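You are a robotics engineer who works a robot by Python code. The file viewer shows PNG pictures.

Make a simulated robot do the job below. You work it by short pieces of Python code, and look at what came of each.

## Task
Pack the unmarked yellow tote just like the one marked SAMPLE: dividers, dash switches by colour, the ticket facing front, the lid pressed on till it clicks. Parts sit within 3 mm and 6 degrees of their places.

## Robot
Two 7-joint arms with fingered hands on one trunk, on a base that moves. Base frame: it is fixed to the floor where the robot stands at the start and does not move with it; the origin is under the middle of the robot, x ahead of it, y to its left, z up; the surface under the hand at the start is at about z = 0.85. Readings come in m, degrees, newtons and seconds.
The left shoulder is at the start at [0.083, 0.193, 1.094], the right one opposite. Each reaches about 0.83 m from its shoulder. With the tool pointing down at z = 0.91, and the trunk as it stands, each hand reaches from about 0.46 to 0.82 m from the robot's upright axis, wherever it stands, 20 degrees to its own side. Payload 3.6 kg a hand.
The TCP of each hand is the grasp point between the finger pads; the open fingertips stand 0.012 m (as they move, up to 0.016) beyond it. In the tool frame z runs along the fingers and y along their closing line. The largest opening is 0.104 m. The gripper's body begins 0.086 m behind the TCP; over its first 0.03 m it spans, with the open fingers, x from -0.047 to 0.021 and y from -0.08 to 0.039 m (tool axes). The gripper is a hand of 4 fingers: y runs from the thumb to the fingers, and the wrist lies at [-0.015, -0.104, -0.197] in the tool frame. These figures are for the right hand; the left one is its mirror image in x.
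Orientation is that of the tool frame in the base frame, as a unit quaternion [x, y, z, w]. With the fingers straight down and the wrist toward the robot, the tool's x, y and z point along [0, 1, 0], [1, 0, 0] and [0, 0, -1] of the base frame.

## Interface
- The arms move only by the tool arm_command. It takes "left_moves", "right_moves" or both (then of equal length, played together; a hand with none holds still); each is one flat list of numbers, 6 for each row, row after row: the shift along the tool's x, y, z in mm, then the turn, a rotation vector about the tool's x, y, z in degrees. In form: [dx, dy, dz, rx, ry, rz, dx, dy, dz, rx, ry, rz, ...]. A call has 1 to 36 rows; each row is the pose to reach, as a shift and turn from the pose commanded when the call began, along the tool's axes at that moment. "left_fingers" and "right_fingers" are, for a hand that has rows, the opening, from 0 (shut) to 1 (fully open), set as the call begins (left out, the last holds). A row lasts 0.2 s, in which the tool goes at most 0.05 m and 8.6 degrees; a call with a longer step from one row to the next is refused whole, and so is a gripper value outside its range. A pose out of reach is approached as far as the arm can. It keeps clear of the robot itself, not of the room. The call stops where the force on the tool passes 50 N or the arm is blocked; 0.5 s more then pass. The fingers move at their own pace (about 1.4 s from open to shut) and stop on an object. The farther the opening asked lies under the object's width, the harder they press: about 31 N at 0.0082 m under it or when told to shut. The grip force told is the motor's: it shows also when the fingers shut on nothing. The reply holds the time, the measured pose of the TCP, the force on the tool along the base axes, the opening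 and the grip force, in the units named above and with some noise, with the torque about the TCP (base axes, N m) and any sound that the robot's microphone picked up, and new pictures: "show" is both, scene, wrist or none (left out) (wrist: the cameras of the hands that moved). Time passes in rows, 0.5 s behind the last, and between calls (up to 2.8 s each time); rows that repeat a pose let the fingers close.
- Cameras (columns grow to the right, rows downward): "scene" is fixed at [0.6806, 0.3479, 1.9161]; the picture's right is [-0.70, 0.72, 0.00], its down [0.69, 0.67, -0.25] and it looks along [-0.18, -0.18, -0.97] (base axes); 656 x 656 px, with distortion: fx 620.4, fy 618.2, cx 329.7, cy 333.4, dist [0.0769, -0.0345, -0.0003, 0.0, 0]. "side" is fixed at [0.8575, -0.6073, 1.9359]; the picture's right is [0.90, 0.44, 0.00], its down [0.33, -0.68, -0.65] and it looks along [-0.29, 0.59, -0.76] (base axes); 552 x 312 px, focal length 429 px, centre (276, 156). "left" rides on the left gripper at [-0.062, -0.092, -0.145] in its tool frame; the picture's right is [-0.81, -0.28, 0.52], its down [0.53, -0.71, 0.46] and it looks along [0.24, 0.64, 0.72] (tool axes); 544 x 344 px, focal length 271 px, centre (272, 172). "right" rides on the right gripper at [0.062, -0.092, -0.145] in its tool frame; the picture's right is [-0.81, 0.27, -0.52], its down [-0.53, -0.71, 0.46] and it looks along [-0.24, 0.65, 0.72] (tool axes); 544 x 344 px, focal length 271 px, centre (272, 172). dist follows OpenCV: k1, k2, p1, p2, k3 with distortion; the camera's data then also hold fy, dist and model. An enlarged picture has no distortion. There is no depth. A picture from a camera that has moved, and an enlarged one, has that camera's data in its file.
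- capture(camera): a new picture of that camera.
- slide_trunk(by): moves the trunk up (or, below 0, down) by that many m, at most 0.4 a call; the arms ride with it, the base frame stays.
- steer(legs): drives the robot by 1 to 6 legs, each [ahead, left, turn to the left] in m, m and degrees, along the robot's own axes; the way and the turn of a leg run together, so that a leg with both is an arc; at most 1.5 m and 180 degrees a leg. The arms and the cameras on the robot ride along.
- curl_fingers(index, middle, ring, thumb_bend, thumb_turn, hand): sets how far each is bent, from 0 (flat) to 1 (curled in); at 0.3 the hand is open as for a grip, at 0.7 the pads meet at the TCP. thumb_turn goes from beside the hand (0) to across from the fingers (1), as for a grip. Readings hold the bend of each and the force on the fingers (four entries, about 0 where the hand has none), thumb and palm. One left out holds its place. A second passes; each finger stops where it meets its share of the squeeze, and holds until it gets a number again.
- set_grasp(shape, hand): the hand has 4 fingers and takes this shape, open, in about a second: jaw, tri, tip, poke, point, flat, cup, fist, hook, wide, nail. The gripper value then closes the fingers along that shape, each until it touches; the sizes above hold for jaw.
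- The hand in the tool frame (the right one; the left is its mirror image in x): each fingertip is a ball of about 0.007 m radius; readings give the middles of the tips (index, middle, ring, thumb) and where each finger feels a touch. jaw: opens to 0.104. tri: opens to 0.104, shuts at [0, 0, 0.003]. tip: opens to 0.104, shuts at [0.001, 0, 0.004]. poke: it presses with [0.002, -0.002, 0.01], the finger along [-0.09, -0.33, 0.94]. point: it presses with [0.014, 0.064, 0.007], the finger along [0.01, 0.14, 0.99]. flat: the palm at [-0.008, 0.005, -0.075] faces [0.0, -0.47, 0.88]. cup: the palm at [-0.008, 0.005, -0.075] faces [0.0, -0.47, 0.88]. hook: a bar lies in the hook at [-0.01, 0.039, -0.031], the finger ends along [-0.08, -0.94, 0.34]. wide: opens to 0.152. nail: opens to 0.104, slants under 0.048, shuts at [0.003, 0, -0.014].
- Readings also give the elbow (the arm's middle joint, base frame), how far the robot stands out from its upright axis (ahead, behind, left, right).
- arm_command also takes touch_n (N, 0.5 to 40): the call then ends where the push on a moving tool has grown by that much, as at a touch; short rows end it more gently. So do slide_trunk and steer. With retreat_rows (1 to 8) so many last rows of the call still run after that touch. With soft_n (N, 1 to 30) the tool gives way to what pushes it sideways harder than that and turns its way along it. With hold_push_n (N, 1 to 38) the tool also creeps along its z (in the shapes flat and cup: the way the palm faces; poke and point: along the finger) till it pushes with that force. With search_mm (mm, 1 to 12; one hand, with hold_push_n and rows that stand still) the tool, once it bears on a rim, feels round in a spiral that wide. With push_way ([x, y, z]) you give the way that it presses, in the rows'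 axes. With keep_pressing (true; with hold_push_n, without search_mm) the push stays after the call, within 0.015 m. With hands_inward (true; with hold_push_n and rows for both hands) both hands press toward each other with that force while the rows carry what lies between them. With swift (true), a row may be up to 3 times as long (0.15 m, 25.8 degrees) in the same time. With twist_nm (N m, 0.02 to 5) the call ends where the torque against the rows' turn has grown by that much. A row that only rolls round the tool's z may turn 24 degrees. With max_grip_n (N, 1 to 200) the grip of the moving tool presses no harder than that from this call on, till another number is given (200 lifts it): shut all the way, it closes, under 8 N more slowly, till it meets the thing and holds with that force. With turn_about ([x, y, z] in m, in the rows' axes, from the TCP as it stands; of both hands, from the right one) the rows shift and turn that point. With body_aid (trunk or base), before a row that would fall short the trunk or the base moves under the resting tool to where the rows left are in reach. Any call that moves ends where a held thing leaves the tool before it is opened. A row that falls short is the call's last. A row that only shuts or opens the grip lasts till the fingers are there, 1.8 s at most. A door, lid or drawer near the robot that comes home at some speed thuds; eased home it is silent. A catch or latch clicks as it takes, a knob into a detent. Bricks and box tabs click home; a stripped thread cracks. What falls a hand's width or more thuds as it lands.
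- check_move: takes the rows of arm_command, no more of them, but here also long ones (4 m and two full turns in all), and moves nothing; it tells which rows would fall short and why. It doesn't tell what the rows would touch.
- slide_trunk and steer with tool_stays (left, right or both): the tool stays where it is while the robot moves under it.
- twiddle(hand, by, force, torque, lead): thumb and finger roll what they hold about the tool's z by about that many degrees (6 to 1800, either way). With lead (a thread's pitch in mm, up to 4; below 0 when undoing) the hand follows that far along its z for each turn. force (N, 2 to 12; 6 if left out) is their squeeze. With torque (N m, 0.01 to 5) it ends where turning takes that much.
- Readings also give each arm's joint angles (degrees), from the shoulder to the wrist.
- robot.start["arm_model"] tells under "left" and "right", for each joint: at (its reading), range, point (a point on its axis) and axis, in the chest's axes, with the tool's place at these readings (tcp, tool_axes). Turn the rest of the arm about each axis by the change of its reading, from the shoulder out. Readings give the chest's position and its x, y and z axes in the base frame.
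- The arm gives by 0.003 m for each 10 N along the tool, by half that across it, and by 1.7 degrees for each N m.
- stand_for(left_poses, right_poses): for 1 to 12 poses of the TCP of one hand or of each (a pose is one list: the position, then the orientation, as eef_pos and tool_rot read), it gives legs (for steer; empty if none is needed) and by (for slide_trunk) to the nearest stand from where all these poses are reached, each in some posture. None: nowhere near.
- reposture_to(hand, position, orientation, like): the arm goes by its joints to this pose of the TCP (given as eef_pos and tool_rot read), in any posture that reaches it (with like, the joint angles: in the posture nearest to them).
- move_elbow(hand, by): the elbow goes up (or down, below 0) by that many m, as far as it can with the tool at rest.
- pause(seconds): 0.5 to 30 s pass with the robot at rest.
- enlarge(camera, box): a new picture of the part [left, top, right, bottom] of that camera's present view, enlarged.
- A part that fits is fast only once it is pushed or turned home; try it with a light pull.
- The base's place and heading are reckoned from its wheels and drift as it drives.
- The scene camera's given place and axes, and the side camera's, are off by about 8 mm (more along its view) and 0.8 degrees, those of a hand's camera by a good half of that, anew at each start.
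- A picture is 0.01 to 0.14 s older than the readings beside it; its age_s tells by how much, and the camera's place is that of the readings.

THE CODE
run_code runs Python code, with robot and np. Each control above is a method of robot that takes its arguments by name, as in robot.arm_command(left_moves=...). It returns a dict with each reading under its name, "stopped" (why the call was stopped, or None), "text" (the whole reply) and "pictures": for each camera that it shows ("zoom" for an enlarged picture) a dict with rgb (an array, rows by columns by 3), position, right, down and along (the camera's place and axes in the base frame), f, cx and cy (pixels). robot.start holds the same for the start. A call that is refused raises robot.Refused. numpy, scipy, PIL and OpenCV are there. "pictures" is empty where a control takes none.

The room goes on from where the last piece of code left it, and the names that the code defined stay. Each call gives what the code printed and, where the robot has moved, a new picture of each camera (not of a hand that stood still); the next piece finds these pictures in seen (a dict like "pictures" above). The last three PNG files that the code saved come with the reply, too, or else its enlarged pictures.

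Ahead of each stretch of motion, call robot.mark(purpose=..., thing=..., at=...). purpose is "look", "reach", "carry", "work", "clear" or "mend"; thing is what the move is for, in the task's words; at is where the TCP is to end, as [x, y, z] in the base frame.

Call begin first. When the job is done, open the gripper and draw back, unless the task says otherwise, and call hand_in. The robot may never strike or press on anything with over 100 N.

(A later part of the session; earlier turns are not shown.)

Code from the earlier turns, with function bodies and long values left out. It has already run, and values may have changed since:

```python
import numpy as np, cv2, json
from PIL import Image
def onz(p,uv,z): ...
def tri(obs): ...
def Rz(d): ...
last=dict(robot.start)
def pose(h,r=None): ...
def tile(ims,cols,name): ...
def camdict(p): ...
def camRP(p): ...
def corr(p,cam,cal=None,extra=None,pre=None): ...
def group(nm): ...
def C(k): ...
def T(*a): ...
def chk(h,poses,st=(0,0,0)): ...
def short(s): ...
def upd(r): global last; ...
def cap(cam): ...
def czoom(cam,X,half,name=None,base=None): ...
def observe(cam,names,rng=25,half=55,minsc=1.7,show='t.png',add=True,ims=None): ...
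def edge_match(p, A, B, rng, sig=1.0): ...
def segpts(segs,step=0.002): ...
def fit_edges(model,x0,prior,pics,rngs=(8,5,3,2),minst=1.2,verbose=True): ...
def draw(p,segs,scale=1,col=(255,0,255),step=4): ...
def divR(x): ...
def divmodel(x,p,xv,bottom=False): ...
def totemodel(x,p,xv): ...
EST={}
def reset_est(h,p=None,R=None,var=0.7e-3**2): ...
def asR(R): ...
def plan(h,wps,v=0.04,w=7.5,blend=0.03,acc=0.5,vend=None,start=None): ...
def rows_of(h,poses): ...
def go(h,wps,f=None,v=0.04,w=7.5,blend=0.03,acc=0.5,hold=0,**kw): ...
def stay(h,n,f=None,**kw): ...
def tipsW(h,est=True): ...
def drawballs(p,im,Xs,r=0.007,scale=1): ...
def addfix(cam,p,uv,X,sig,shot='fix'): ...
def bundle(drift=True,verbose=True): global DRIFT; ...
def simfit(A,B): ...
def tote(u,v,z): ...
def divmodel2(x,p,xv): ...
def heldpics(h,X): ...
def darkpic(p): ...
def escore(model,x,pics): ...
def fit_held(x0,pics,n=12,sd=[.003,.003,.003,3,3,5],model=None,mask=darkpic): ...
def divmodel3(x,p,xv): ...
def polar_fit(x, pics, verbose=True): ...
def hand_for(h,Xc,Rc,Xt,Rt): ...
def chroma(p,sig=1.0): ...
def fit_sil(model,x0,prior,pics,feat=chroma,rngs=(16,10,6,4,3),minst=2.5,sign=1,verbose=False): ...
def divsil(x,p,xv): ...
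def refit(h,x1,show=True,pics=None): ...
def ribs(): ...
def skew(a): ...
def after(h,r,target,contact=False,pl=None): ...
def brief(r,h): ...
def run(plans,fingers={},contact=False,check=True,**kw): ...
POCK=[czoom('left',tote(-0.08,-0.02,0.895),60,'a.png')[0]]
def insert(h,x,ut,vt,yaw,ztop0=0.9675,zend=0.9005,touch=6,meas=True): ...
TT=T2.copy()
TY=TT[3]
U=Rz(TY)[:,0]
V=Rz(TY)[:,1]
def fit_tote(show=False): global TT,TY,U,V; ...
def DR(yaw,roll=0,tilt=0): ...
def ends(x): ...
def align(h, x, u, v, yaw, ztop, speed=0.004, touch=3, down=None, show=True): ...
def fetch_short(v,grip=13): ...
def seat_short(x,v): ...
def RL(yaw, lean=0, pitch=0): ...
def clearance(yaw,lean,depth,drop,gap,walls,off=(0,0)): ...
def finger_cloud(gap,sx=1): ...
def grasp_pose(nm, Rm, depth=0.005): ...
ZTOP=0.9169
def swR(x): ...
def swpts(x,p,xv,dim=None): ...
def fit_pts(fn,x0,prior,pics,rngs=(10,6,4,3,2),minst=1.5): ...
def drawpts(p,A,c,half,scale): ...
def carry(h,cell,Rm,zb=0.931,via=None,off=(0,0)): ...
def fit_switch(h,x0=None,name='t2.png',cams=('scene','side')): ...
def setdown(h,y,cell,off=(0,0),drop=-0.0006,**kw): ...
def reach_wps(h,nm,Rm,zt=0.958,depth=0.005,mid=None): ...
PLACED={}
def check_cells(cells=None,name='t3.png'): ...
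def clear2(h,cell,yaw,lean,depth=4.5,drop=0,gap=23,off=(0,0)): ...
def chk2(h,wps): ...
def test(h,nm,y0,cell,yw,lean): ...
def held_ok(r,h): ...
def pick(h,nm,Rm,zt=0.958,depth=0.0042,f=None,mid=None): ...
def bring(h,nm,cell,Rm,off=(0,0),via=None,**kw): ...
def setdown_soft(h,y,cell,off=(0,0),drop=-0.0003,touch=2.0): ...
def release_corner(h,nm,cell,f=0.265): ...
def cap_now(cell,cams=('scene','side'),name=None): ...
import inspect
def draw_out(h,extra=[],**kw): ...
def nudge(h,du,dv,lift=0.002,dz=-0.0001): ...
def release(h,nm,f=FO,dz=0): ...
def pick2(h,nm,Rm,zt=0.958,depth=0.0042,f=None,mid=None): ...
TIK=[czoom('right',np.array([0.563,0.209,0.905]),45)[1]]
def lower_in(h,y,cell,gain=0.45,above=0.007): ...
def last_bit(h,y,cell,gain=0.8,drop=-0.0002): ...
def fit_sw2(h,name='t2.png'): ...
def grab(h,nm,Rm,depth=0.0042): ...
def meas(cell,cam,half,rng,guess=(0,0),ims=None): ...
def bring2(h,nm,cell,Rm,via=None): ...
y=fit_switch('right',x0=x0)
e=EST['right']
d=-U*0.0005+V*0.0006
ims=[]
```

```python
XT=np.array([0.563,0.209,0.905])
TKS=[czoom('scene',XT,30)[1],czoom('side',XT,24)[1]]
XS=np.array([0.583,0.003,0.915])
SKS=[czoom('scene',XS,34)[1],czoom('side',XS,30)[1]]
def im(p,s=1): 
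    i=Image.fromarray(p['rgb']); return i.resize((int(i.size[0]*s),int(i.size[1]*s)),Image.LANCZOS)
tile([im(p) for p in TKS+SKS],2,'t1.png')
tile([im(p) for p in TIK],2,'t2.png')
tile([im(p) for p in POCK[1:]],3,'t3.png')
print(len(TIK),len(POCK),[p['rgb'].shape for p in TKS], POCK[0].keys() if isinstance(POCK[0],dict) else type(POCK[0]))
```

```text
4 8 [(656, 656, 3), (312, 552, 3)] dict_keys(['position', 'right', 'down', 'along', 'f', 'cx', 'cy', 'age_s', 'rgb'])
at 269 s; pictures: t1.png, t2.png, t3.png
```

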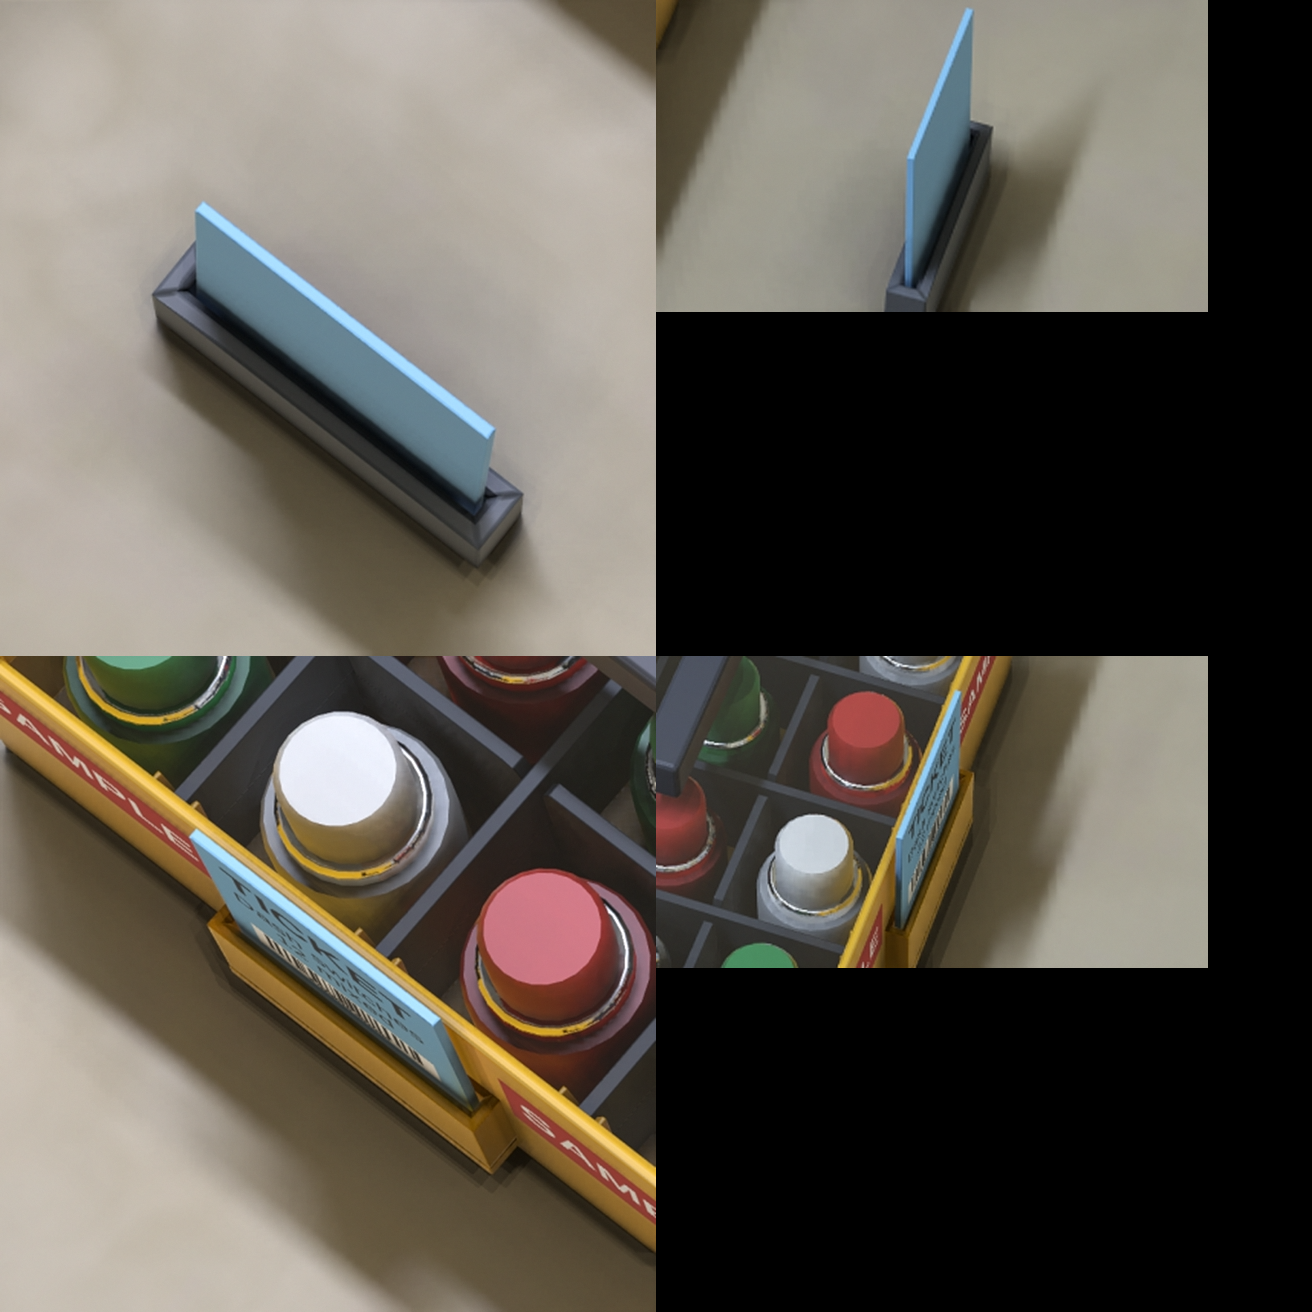

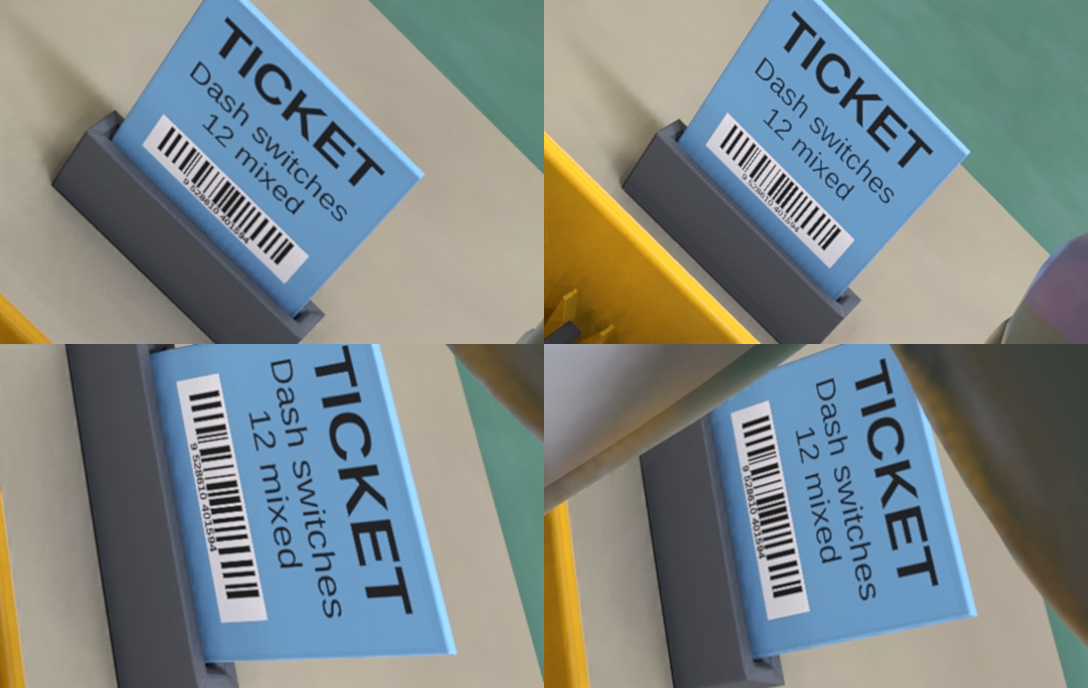

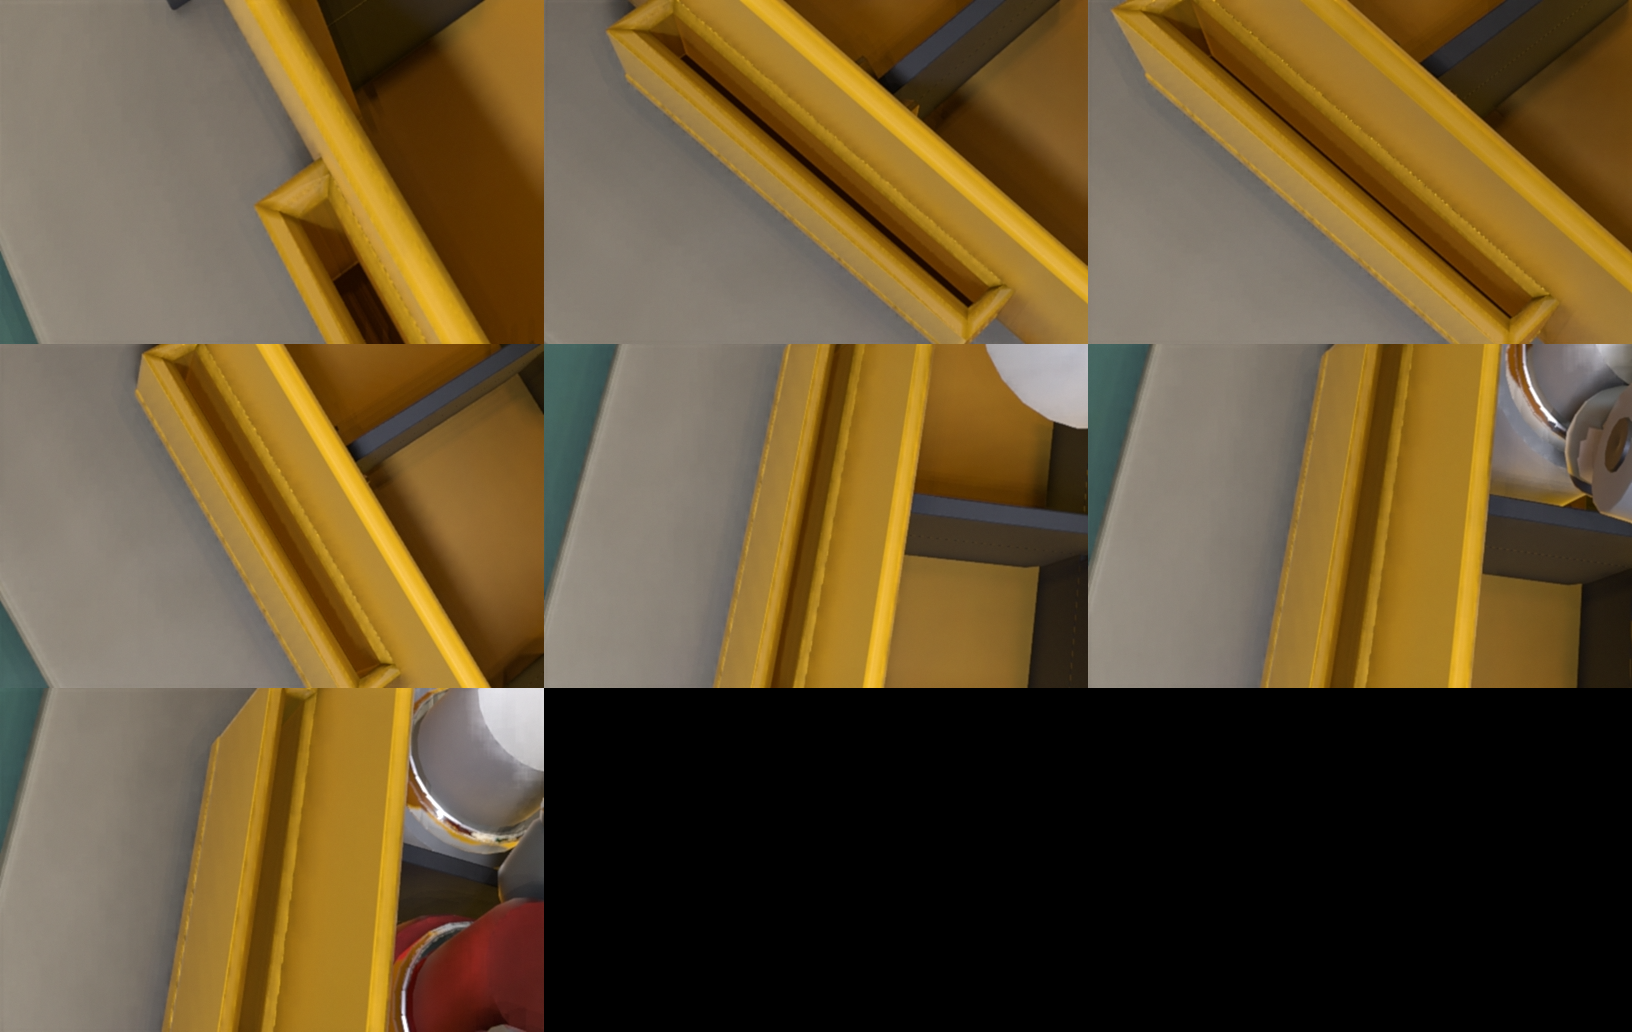

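```python
a,ea=tri([(TKS[0],(203,205)),(TKS[1],(256,154))]); b,eb=tri([(TKS[0],(492,431)),(TKS[1],(314,11))])
print('ticket',a,ea,b,eb,np.linalg.norm(b-a),np.degrees(np.arctan2(-(b-a)[0],(b-a)[1])))
x0=np.r_[(a+b)/2,np.degrees(np.arctan2(-(b-a)[0],(b-a)[1])),0,0,np.linalg.norm(b-a),0.002,0.05]
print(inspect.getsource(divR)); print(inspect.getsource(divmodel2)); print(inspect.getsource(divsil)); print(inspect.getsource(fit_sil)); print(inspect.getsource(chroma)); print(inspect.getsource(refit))
a2,ea=tri([(SKS[0],(196,177)),(SKS[1],(243,182))]); b2,eb=tri([(SKS[0],(436,363)),(SKS[1],(302,37))])
print('sample ticket',a2,ea,b2,eb,np.linalg.norm(b2-a2),np.degrees(np.arctan2(-(b2-a2)[0],(b2-a2)[1])))
c2,ec=tri([(SKS[0],(491,479)),(SKS[1],(318,118))]); print('pocket corner +v',c2,ec)
print('pocket corner -v',onz(SKS[0],(209,269),c2[2]), 'wall end',onz(SKS[0],(230,247),c2[2]),onz(SKS[0],(516,455),c2[2]))
T_=lambda X:(Rz(-TY)@(X-np.r_[TT[:2],0])*1000).round(1)
X,e_=tri([(POCK[1],(256,207)),(POCK[2],(65,33)),(POCK[3],(25,13)),(POCK[4],(142,11))]); print('work pocket outer +v',T_(X),e_)
X,e_=tri([(POCK[2],(467,289)),(POCK[3],(469,303)),(POCK[4],(399,328))]); print('work pocket wall end -v',T_(X),e_)
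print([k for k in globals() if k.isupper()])
```

```text
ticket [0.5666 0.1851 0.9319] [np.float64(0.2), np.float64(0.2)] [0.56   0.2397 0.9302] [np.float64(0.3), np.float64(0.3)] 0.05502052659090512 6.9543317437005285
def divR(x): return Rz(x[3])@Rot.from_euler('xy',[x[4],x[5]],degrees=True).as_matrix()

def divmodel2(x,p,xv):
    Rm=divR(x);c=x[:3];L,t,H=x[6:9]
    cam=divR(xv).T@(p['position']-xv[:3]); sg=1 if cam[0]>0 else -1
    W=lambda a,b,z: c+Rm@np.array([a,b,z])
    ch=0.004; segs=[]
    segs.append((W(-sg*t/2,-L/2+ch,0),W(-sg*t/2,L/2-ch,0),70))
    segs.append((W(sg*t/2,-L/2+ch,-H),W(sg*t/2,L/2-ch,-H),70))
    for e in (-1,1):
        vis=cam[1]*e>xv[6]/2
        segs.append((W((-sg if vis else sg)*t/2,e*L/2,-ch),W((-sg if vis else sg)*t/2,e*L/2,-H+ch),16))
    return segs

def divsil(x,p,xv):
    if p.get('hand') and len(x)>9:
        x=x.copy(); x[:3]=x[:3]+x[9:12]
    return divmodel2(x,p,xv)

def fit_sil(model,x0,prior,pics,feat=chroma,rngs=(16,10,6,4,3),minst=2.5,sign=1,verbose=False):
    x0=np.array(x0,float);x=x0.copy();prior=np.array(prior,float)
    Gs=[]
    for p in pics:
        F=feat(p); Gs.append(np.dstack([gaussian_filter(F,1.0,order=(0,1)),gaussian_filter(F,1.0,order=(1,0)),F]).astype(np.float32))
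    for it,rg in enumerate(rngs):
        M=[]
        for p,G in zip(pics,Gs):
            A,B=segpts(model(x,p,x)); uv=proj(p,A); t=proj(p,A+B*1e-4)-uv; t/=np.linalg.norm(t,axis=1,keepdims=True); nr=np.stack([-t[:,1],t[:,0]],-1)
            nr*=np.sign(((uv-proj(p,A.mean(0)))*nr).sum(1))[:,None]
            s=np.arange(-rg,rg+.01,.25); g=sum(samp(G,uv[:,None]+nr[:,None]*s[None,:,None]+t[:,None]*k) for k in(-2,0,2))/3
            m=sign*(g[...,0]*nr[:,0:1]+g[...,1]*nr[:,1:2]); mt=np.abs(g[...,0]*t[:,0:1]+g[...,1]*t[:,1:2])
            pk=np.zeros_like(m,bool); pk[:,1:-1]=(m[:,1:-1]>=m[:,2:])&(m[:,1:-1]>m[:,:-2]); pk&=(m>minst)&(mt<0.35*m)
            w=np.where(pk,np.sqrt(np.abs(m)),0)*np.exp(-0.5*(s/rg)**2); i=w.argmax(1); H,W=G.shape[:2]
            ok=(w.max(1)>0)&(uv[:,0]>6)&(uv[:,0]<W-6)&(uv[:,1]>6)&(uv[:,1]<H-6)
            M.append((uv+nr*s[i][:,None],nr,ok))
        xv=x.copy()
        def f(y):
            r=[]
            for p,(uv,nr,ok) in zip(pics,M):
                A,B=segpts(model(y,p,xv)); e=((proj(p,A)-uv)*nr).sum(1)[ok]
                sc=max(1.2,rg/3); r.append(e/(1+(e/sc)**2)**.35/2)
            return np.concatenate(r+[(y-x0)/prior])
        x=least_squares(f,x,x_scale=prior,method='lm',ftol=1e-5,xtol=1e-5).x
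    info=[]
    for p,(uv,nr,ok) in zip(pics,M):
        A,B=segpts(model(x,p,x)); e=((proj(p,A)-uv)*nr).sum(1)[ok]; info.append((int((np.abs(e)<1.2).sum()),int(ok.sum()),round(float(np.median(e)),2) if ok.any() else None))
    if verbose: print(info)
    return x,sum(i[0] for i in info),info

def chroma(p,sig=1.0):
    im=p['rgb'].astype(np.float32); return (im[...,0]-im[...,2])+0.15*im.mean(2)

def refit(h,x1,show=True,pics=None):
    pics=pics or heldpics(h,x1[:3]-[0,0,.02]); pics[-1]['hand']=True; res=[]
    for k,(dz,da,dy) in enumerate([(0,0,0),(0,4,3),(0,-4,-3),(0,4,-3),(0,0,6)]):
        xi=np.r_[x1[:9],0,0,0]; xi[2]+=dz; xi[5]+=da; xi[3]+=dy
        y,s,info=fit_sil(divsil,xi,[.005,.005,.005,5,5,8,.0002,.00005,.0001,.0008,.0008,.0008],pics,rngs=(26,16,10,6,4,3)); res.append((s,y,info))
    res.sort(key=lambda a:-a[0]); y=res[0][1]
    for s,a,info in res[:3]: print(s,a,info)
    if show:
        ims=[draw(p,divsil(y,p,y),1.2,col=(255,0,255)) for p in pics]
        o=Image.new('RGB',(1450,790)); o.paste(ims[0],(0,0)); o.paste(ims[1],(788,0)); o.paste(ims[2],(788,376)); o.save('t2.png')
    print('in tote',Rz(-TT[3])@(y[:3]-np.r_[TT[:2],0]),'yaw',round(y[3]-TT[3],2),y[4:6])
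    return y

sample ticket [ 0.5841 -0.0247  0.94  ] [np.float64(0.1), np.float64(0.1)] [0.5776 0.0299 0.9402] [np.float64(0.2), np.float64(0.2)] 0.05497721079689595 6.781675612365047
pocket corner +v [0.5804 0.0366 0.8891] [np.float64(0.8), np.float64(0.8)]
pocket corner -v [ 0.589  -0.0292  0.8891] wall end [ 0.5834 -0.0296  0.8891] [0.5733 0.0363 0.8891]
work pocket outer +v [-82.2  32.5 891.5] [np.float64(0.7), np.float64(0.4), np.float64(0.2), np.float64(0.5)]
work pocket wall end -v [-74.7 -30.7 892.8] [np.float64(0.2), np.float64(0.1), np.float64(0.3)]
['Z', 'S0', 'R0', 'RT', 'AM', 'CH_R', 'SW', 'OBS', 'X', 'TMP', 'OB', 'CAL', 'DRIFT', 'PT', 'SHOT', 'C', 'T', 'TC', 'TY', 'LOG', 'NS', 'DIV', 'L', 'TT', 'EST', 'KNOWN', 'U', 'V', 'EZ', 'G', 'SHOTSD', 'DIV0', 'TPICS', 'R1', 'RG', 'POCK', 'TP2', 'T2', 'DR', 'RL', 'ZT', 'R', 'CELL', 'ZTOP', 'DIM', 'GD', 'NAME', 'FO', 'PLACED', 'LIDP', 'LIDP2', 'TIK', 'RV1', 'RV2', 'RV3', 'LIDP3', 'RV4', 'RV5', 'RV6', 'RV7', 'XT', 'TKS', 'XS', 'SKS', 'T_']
at 269 s; pictures: none, as the robot has not moved
```

```python
pics=TKS+TIK[:3]
xk=fit_edges(divmodel,x0,[.002,.002,.002,2,2,3,.0005,.0003,.0001],TKS,rngs=(6,4,3,2)); print(xk)
tile([draw(p,divmodel(xk,p,xk),1) for p in TKS+TIK[:2]],2,'t1.png')
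XS0=np.array([0.508,-0.006,0.915])
SP=[czoom('scene',XS0,78)[1],czoom('side',XS0,52)[1]]
best=None
for d in [(0,0),(.002,.002),(-.002,.002),(.002,-.002),(-.002,-.002)]:
    xi=np.r_[0.5045+d[0],-0.0066+d[1],TT[2:]]
    T2=fit_edges(totemodel,xi,[.003,.003,.0002,1,.00005,.00005,.00005],SP,rngs=(8,5,4,3,2),verbose=False); s=escore(totemodel,T2,SP)
    print(s,T2[:4])
    if best is None or s>best[0]: best=(s,T2)
ST=best[1]; S_=lambda X:(Rz(-ST[3])@(X-np.r_[ST[:2],0])*1000).round(1)
print(S_(a2),S_(b2),S_(c2))
tile([draw(p,totemodel(ST,p,ST),1.4,col=(0,0,255)) for p in SP],2,'t3.png')
```

```text
n 134 / 140 med 0.25;  n 140 / 140 med 0.01;
[ 0.5633  0.2125  0.9304  6.7518  0.1582 -2.2634  0.0553  0.0018  0.05  ]
386 [ 0.5052 -0.0063  0.9248  6.8217]
386 [ 0.5052 -0.0063  0.9248  6.8202]
287 [ 0.505  -0.0038  0.925   6.8733]
386 [ 0.5052 -0.0063  0.9248  6.8209]
386 [ 0.5052 -0.0063  0.9248  6.8237]
[ 76.2 -27.6 940. ] [ 76.2  27.3 940.2] [ 79.8  33.7 889.1]
at 269 s; pictures: t1.png, t3.png
```

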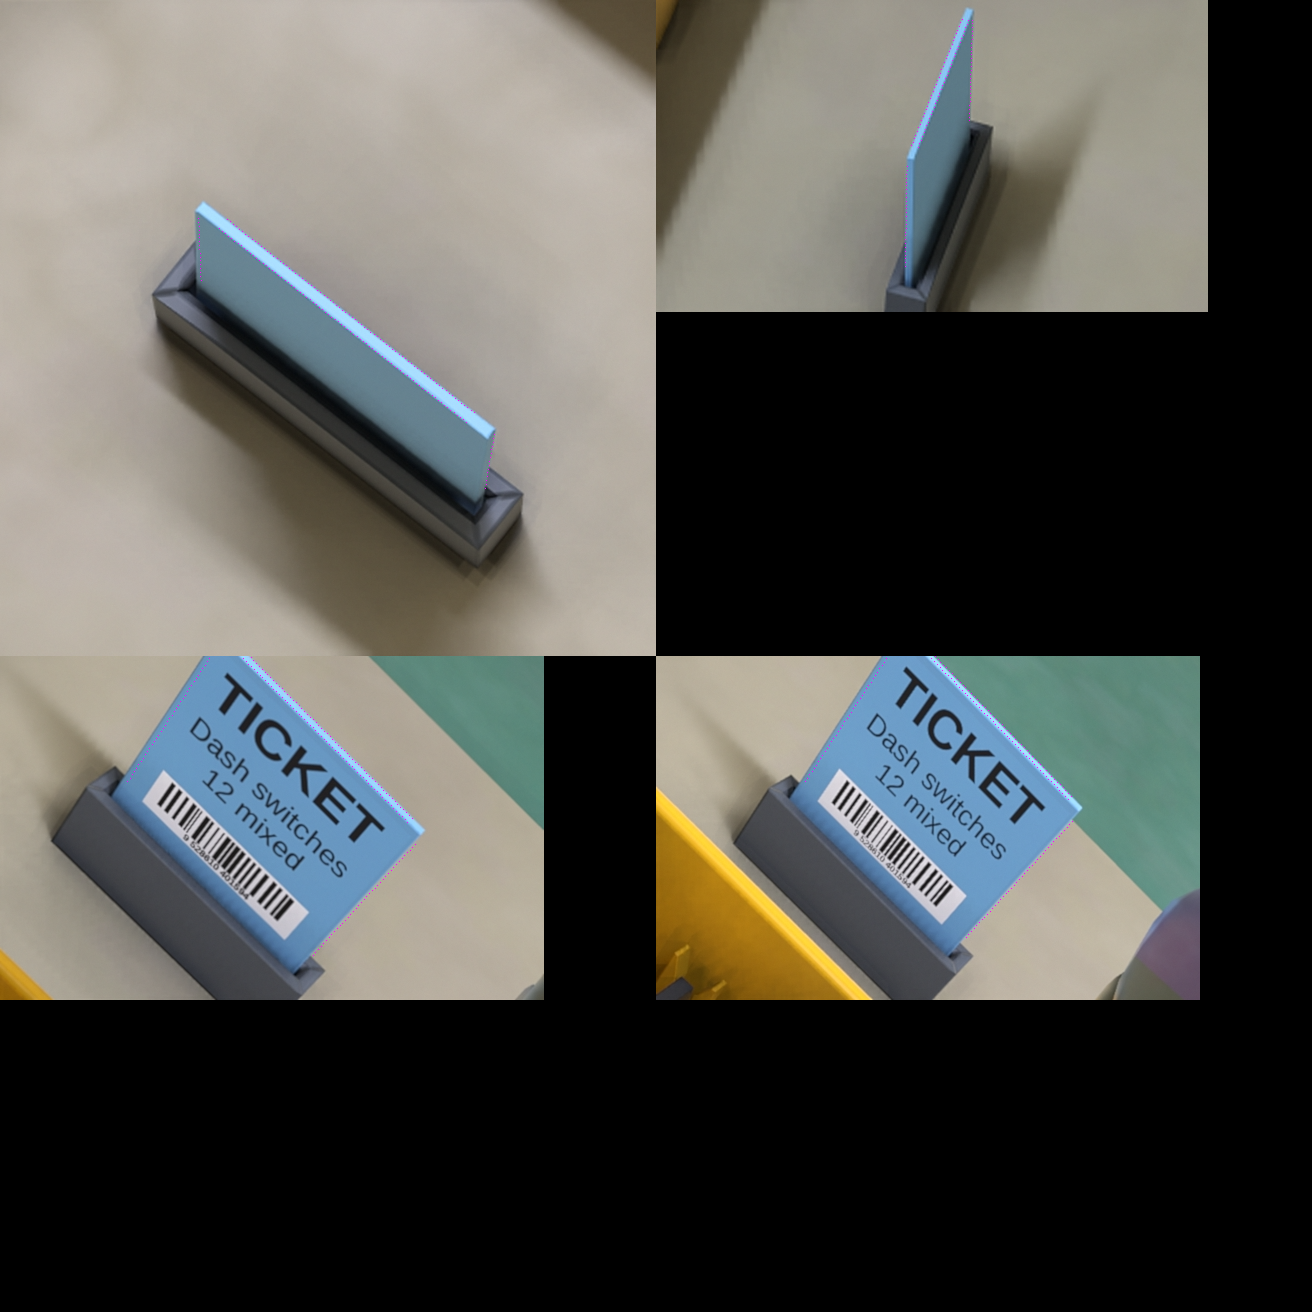

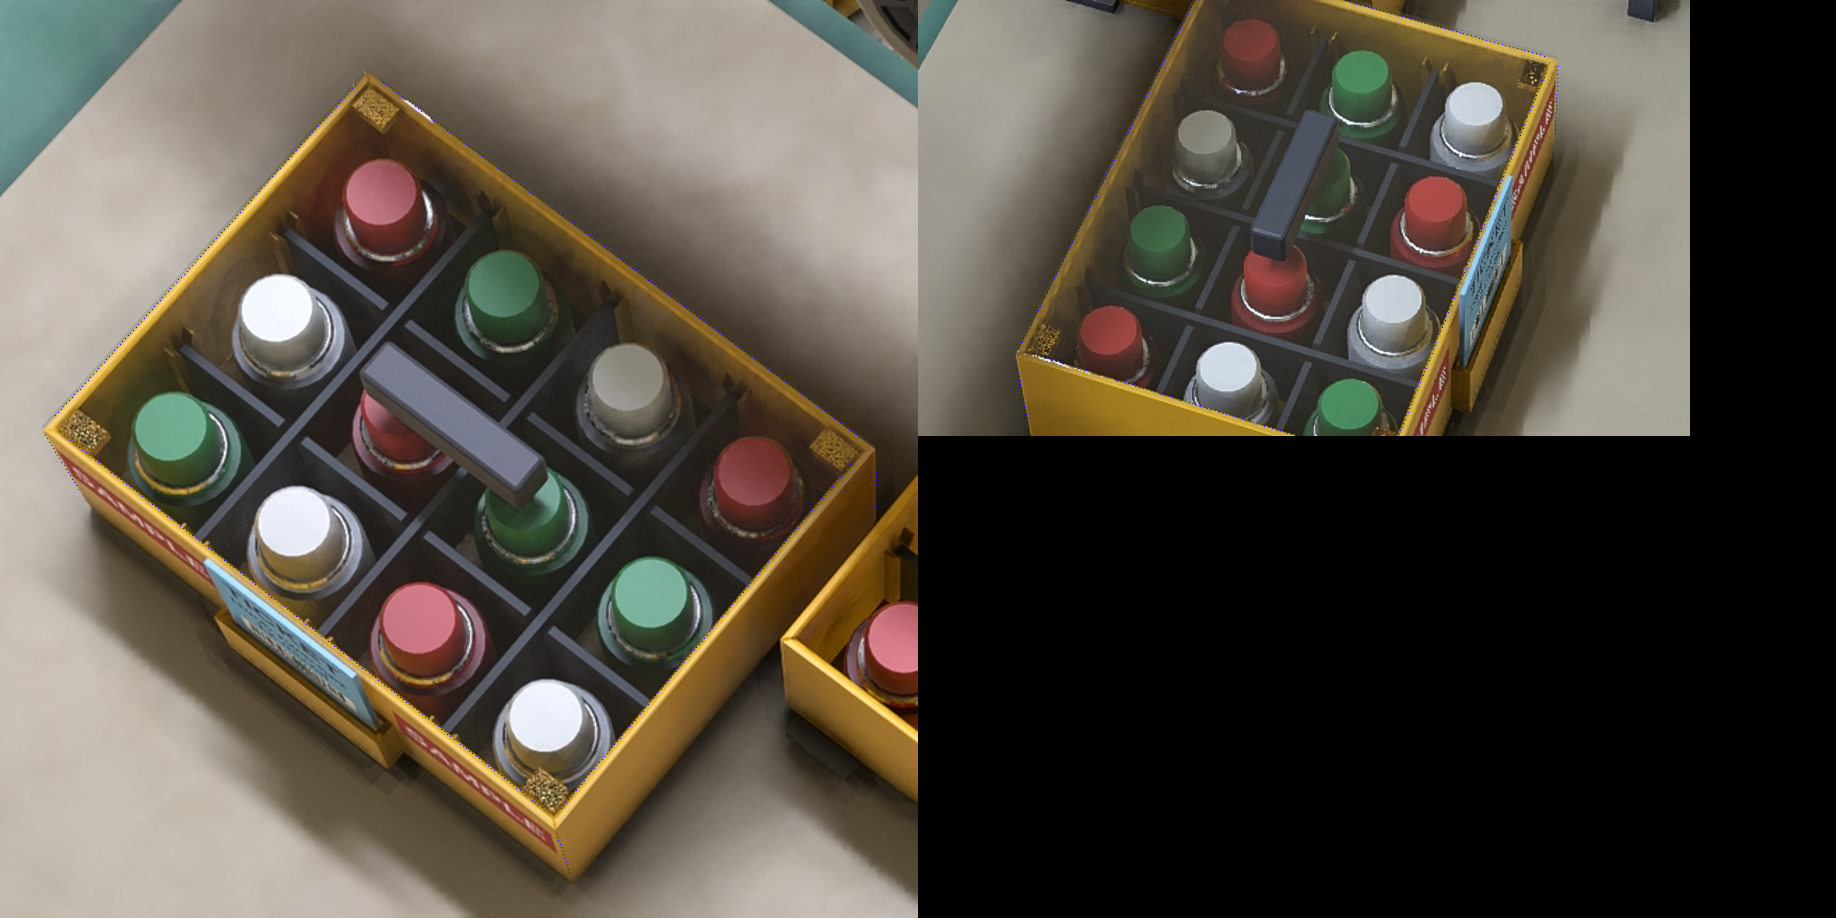

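```python
xk[8]=0.070
for yw,pt in [(0,-3),(0,0),(0,-6),(6,-3),(-6,-3),(0,4)]:
    Rm=RL(yw,0,pt); pg=xk[:3]-[0,0,0.005]-Rm@np.array([0.0005,0,0.0035]); pp=tote(-0.0765,0,0.935)-Rm@np.array([0.0005,0,0.0035])
    print(yw,pt,chk2('right',[(EST['right']['p']+[0,0,0.045],None),(pg+[0,0,0.035],Rm),(pg,Rm),(pg+[0,0,0.085],Rm),(pp+[0,0,0.08],Rm),(pp,Rm)]))
print(last['right_joint angles'], last['left_eef_pos'], last['left_elbow'])
am=robot.start['arm_model']['right']; print([j['range'] for j in am['joints']] if 'joints' in am else am.keys())
```

```text
0 -3 ok
0 0 ok
0 -6 ok
6 -3 ok
-6 -3 ok
0 4 ok
[132.5, 29.0, -96.1, 118.6, -95.9, 49.3, -159.2] [0.3433, 0.4382, 0.9951] [-0.0131, 0.556, 1.1041]
dict_keys(['at', 'range', 'point', 'axis', 'slides', 'tcp', 'tool_axes'])
at 269 s; pictures: scene, side
```

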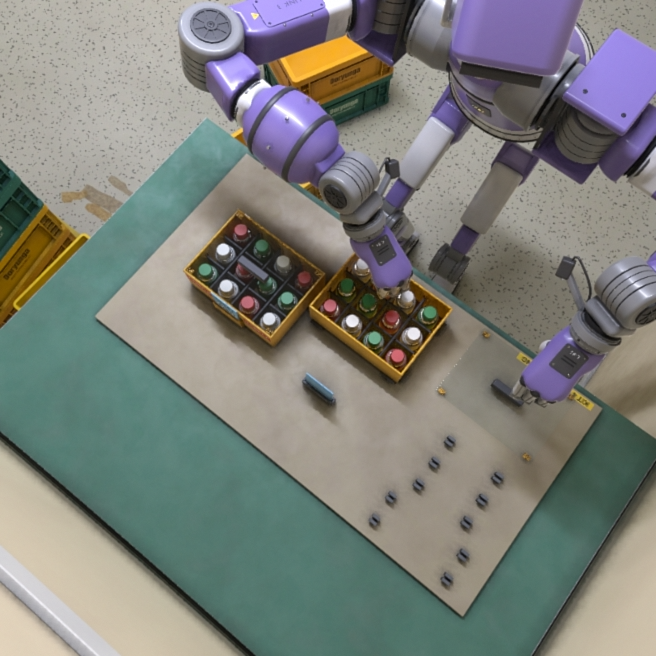

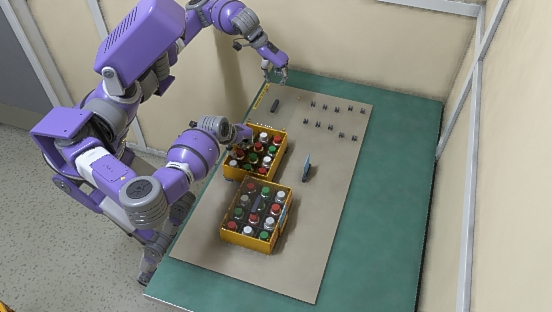

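```python
h='right'; Rk=RL(0,0,-3); TIPC=np.array([0.0005,-0.0005,0.0035])
pg=xk[:3]-[0,0,0.0058]-Rk@TIPC
robot.mark(purpose='reach',thing='ticket',at=list(pg))
e=EST[h]; p0=e['p'].copy(); pl=[(p0+[0,0,d],e['R']) for d in (0.003,0.011)]
pl+=plan(h,[(np.r_[p0[:2],0.962],None,0.015),(np.r_[pg[:2],0.962],Rk,0.018),(pg,Rk)],v=0.036,w=8,acc=0.3,start=pl[-1])
r=run({h:pl})
print(r['right_fingertips'])
check_cells(name='t3.png')
P3=[czoom('scene',xk[:3],30)[1],czoom('side',xk[:3],24)[1],czoom('right',xk[:3],70)[1]]
pm,Rm_=pose(h,r); print('hand vs ticket top (u,v,z)',(Rz(-TY)@(pm+Rm_@TIPC-xk[:3])*1000).round(1))
tile([im(p) for p in P3],3,'t1.png')
```

```text
right t 272.4 stop:  | pos [0.5648 0.211  0.9285] d [ 0.7 -0.7  0.2] [-0.02 -0.06  0.15] | F [-0.4, 0.0, 0.7] gap 0.0278 grip 0.1 [0.0, 0.0, 0.1, 0.0, 0.0, 0.0] 
[[0.0, 0.021, 0.0039], [-0.0092, -0.0042, -0.0468], [-0.0248, -0.0062, -0.0564], [-0.0002, -0.0222, 0.0026]]
L w4 | scene d(u,v)=(-1.2,6.9) r0.99 sc0.8 | side d(u,v)=(-0.9,-0.3) r1.02 sc3.3
H g4 | scene d(u,v)=(-0.2,-0.5) r0.99 sc2.2 | side d(u,v)=(-0.6,-0.4) r1.02 sc2.5
D r4 | scene d(u,v)=(0.5,0.2) r1.00 sc3.2 | side d(u,v)=(-0.1,-0.4) r1.02 sc2.2
I w3 | scene d(u,v)=(5.4,3.6) r0.98 sc0.5 | side d(u,v)=(0.8,-1.2) r1.02 sc3.8
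E g1 | scene d(u,v)=(0.8,-1.3) r1.00 sc2.9 | side d(u,v)=(5.2,3.8) r1.03 sc0.4
C r3 | scene d(u,v)=(4.0,-1.2) r1.01 sc0.6 | side d(u,v)=(0.6,1.1) r1.02 sc2.4
K w2 | scene d(u,v)=(0.4,-1.4) r1.03 sc2.5 | side d(u,v)=(-1.5,0.5) r1.03 sc0.6
F g3 | scene d(u,v)=(5.6,2.5) r1.03 sc0.9 | side d(u,v)=(0.2,-0.5) r1.01 sc2.8
G g2 | scene d(u,v)=(2.1,7.4) r0.97 sc0.5 | side d(u,v)=(-0.4,-1.2) r1.02 sc2.8
J w1 | scene d(u,v)=(1.6,-1.4) r1.01 sc3.3 | side d(u,v)=(-4.5,4.6) r1.03 sc0.5
B r2 | scene d(u,v)=(-1.3,-0.1) r1.00 sc2.4 | side d(u,v)=(-0.8,-0.1) r1.00 sc1.6
A r1 | scene d(u,v)=(1.6,-0.4) r1.03 sc0.8 | side d(u,v)=(5.4,-6.2) r1.03 sc1.0
hand vs ticket top (u,v,z) [ 1.  -1.2 -5.4]
at 272 s; pictures: scene, right, side, t3.png, t1.png
```

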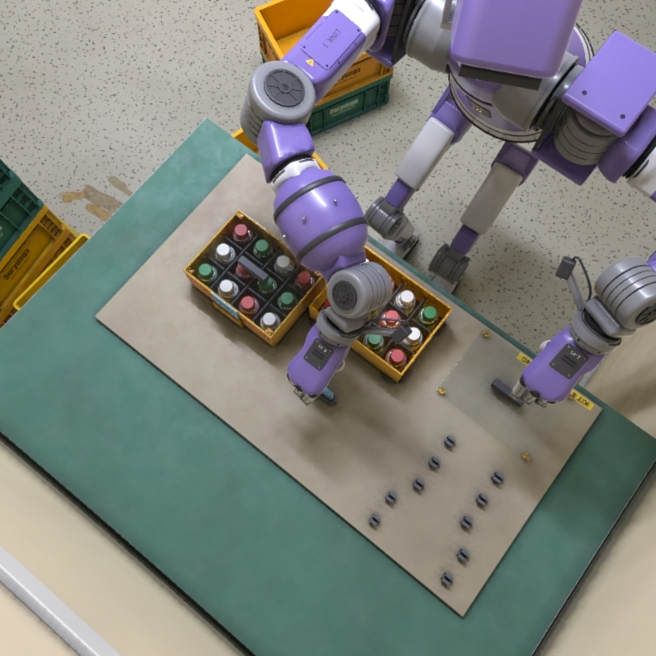

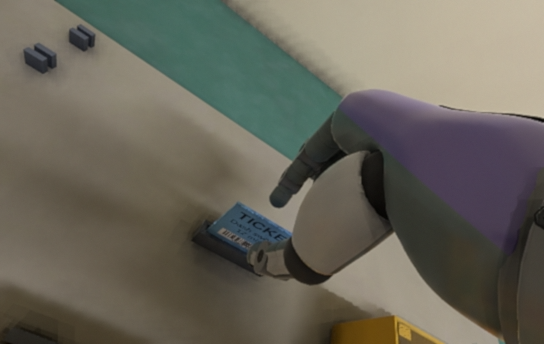

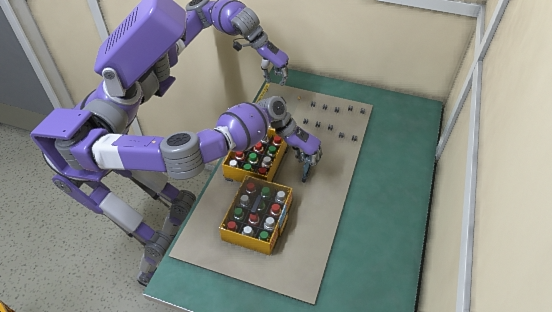

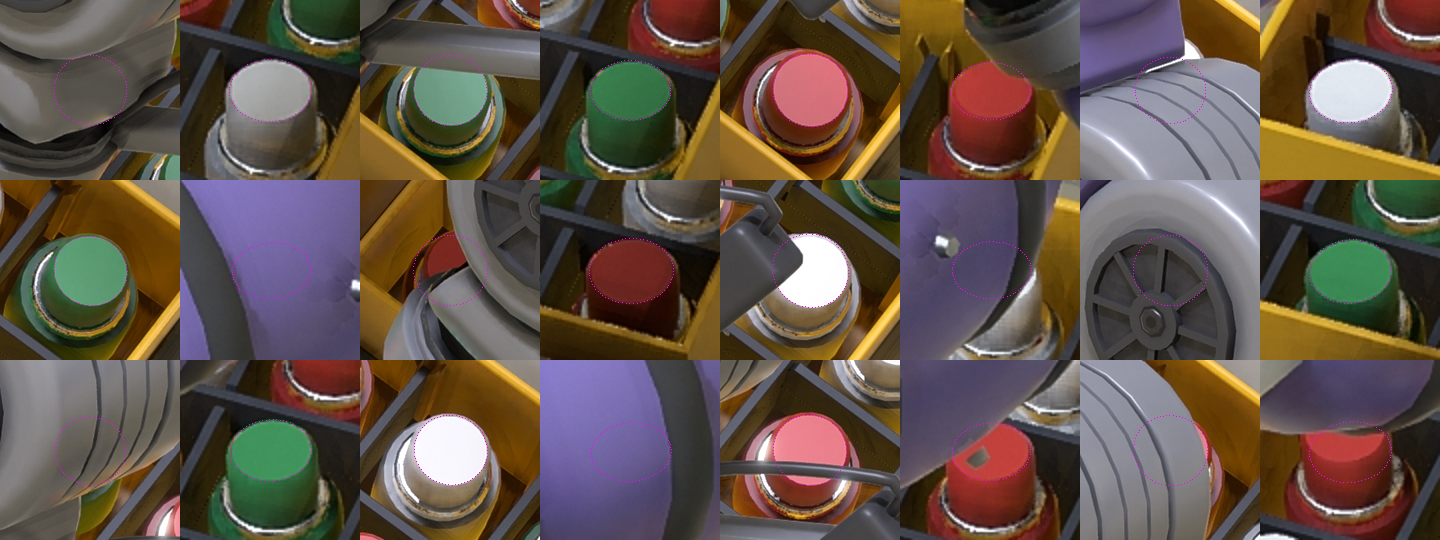

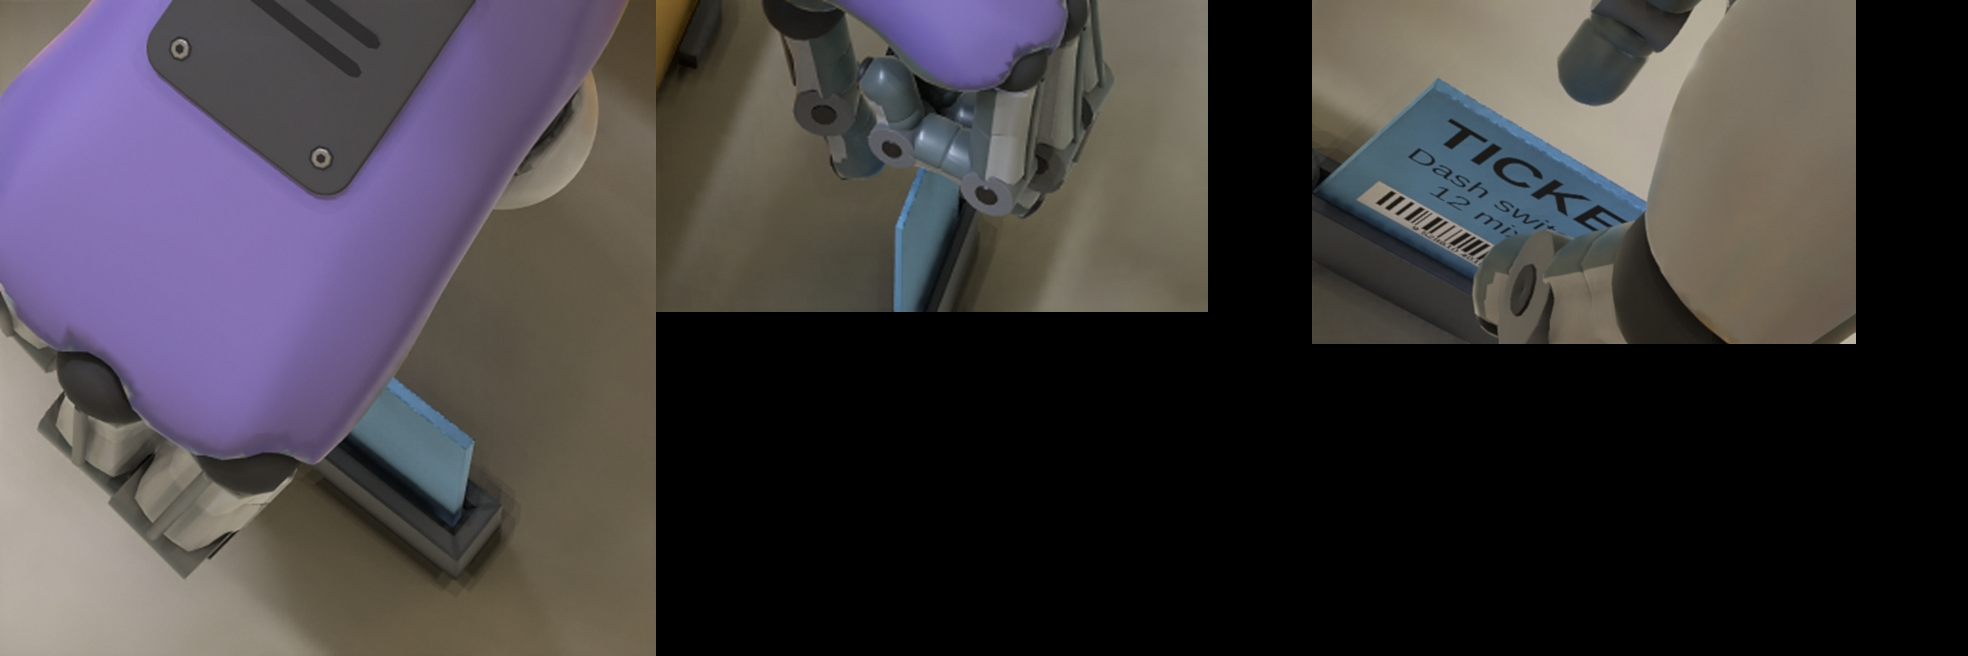

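```python
r=stay(h,1,f=0,max_grip_n=8,contact=True)
print(r['right_fingertips'], r['right_ft_torque'])
P3=[czoom('scene',xk[:3]-[0,0,.02],30)[1],czoom('side',xk[:3]-[0,0,.02],24)[1],czoom('right',xk[:3]-[0,0,.02],70)[1]]
tile([draw(p,divmodel(xk,p,xk),1) for p in P3],3,'t1.png')
```

```text
right t 273.9 stop:  | pos [0.5649 0.2105 0.929 ] d [ 0.8 -1.2  0.7] [-0.02 -0.06  0.15] | F [0.2, 0.05, -0.11] gap 0.0 grip 7.6 [5.0, 0.1, 0.1, 0.0, 4.7, 0.0] [[0.0017, -0.0012, 0.0038], None, None, [0.0001, -0.0024, 0.0033]]
[[0.0025, 0.0041, 0.0049], [-0.0089, -0.0033, -0.0475], [-0.0248, -0.0062, -0.0564], [-0.0004, -0.0086, 0.0022]] [-0.02, 0.0, -0.01]
at 274 s; pictures: scene, right, side, t1.png
```

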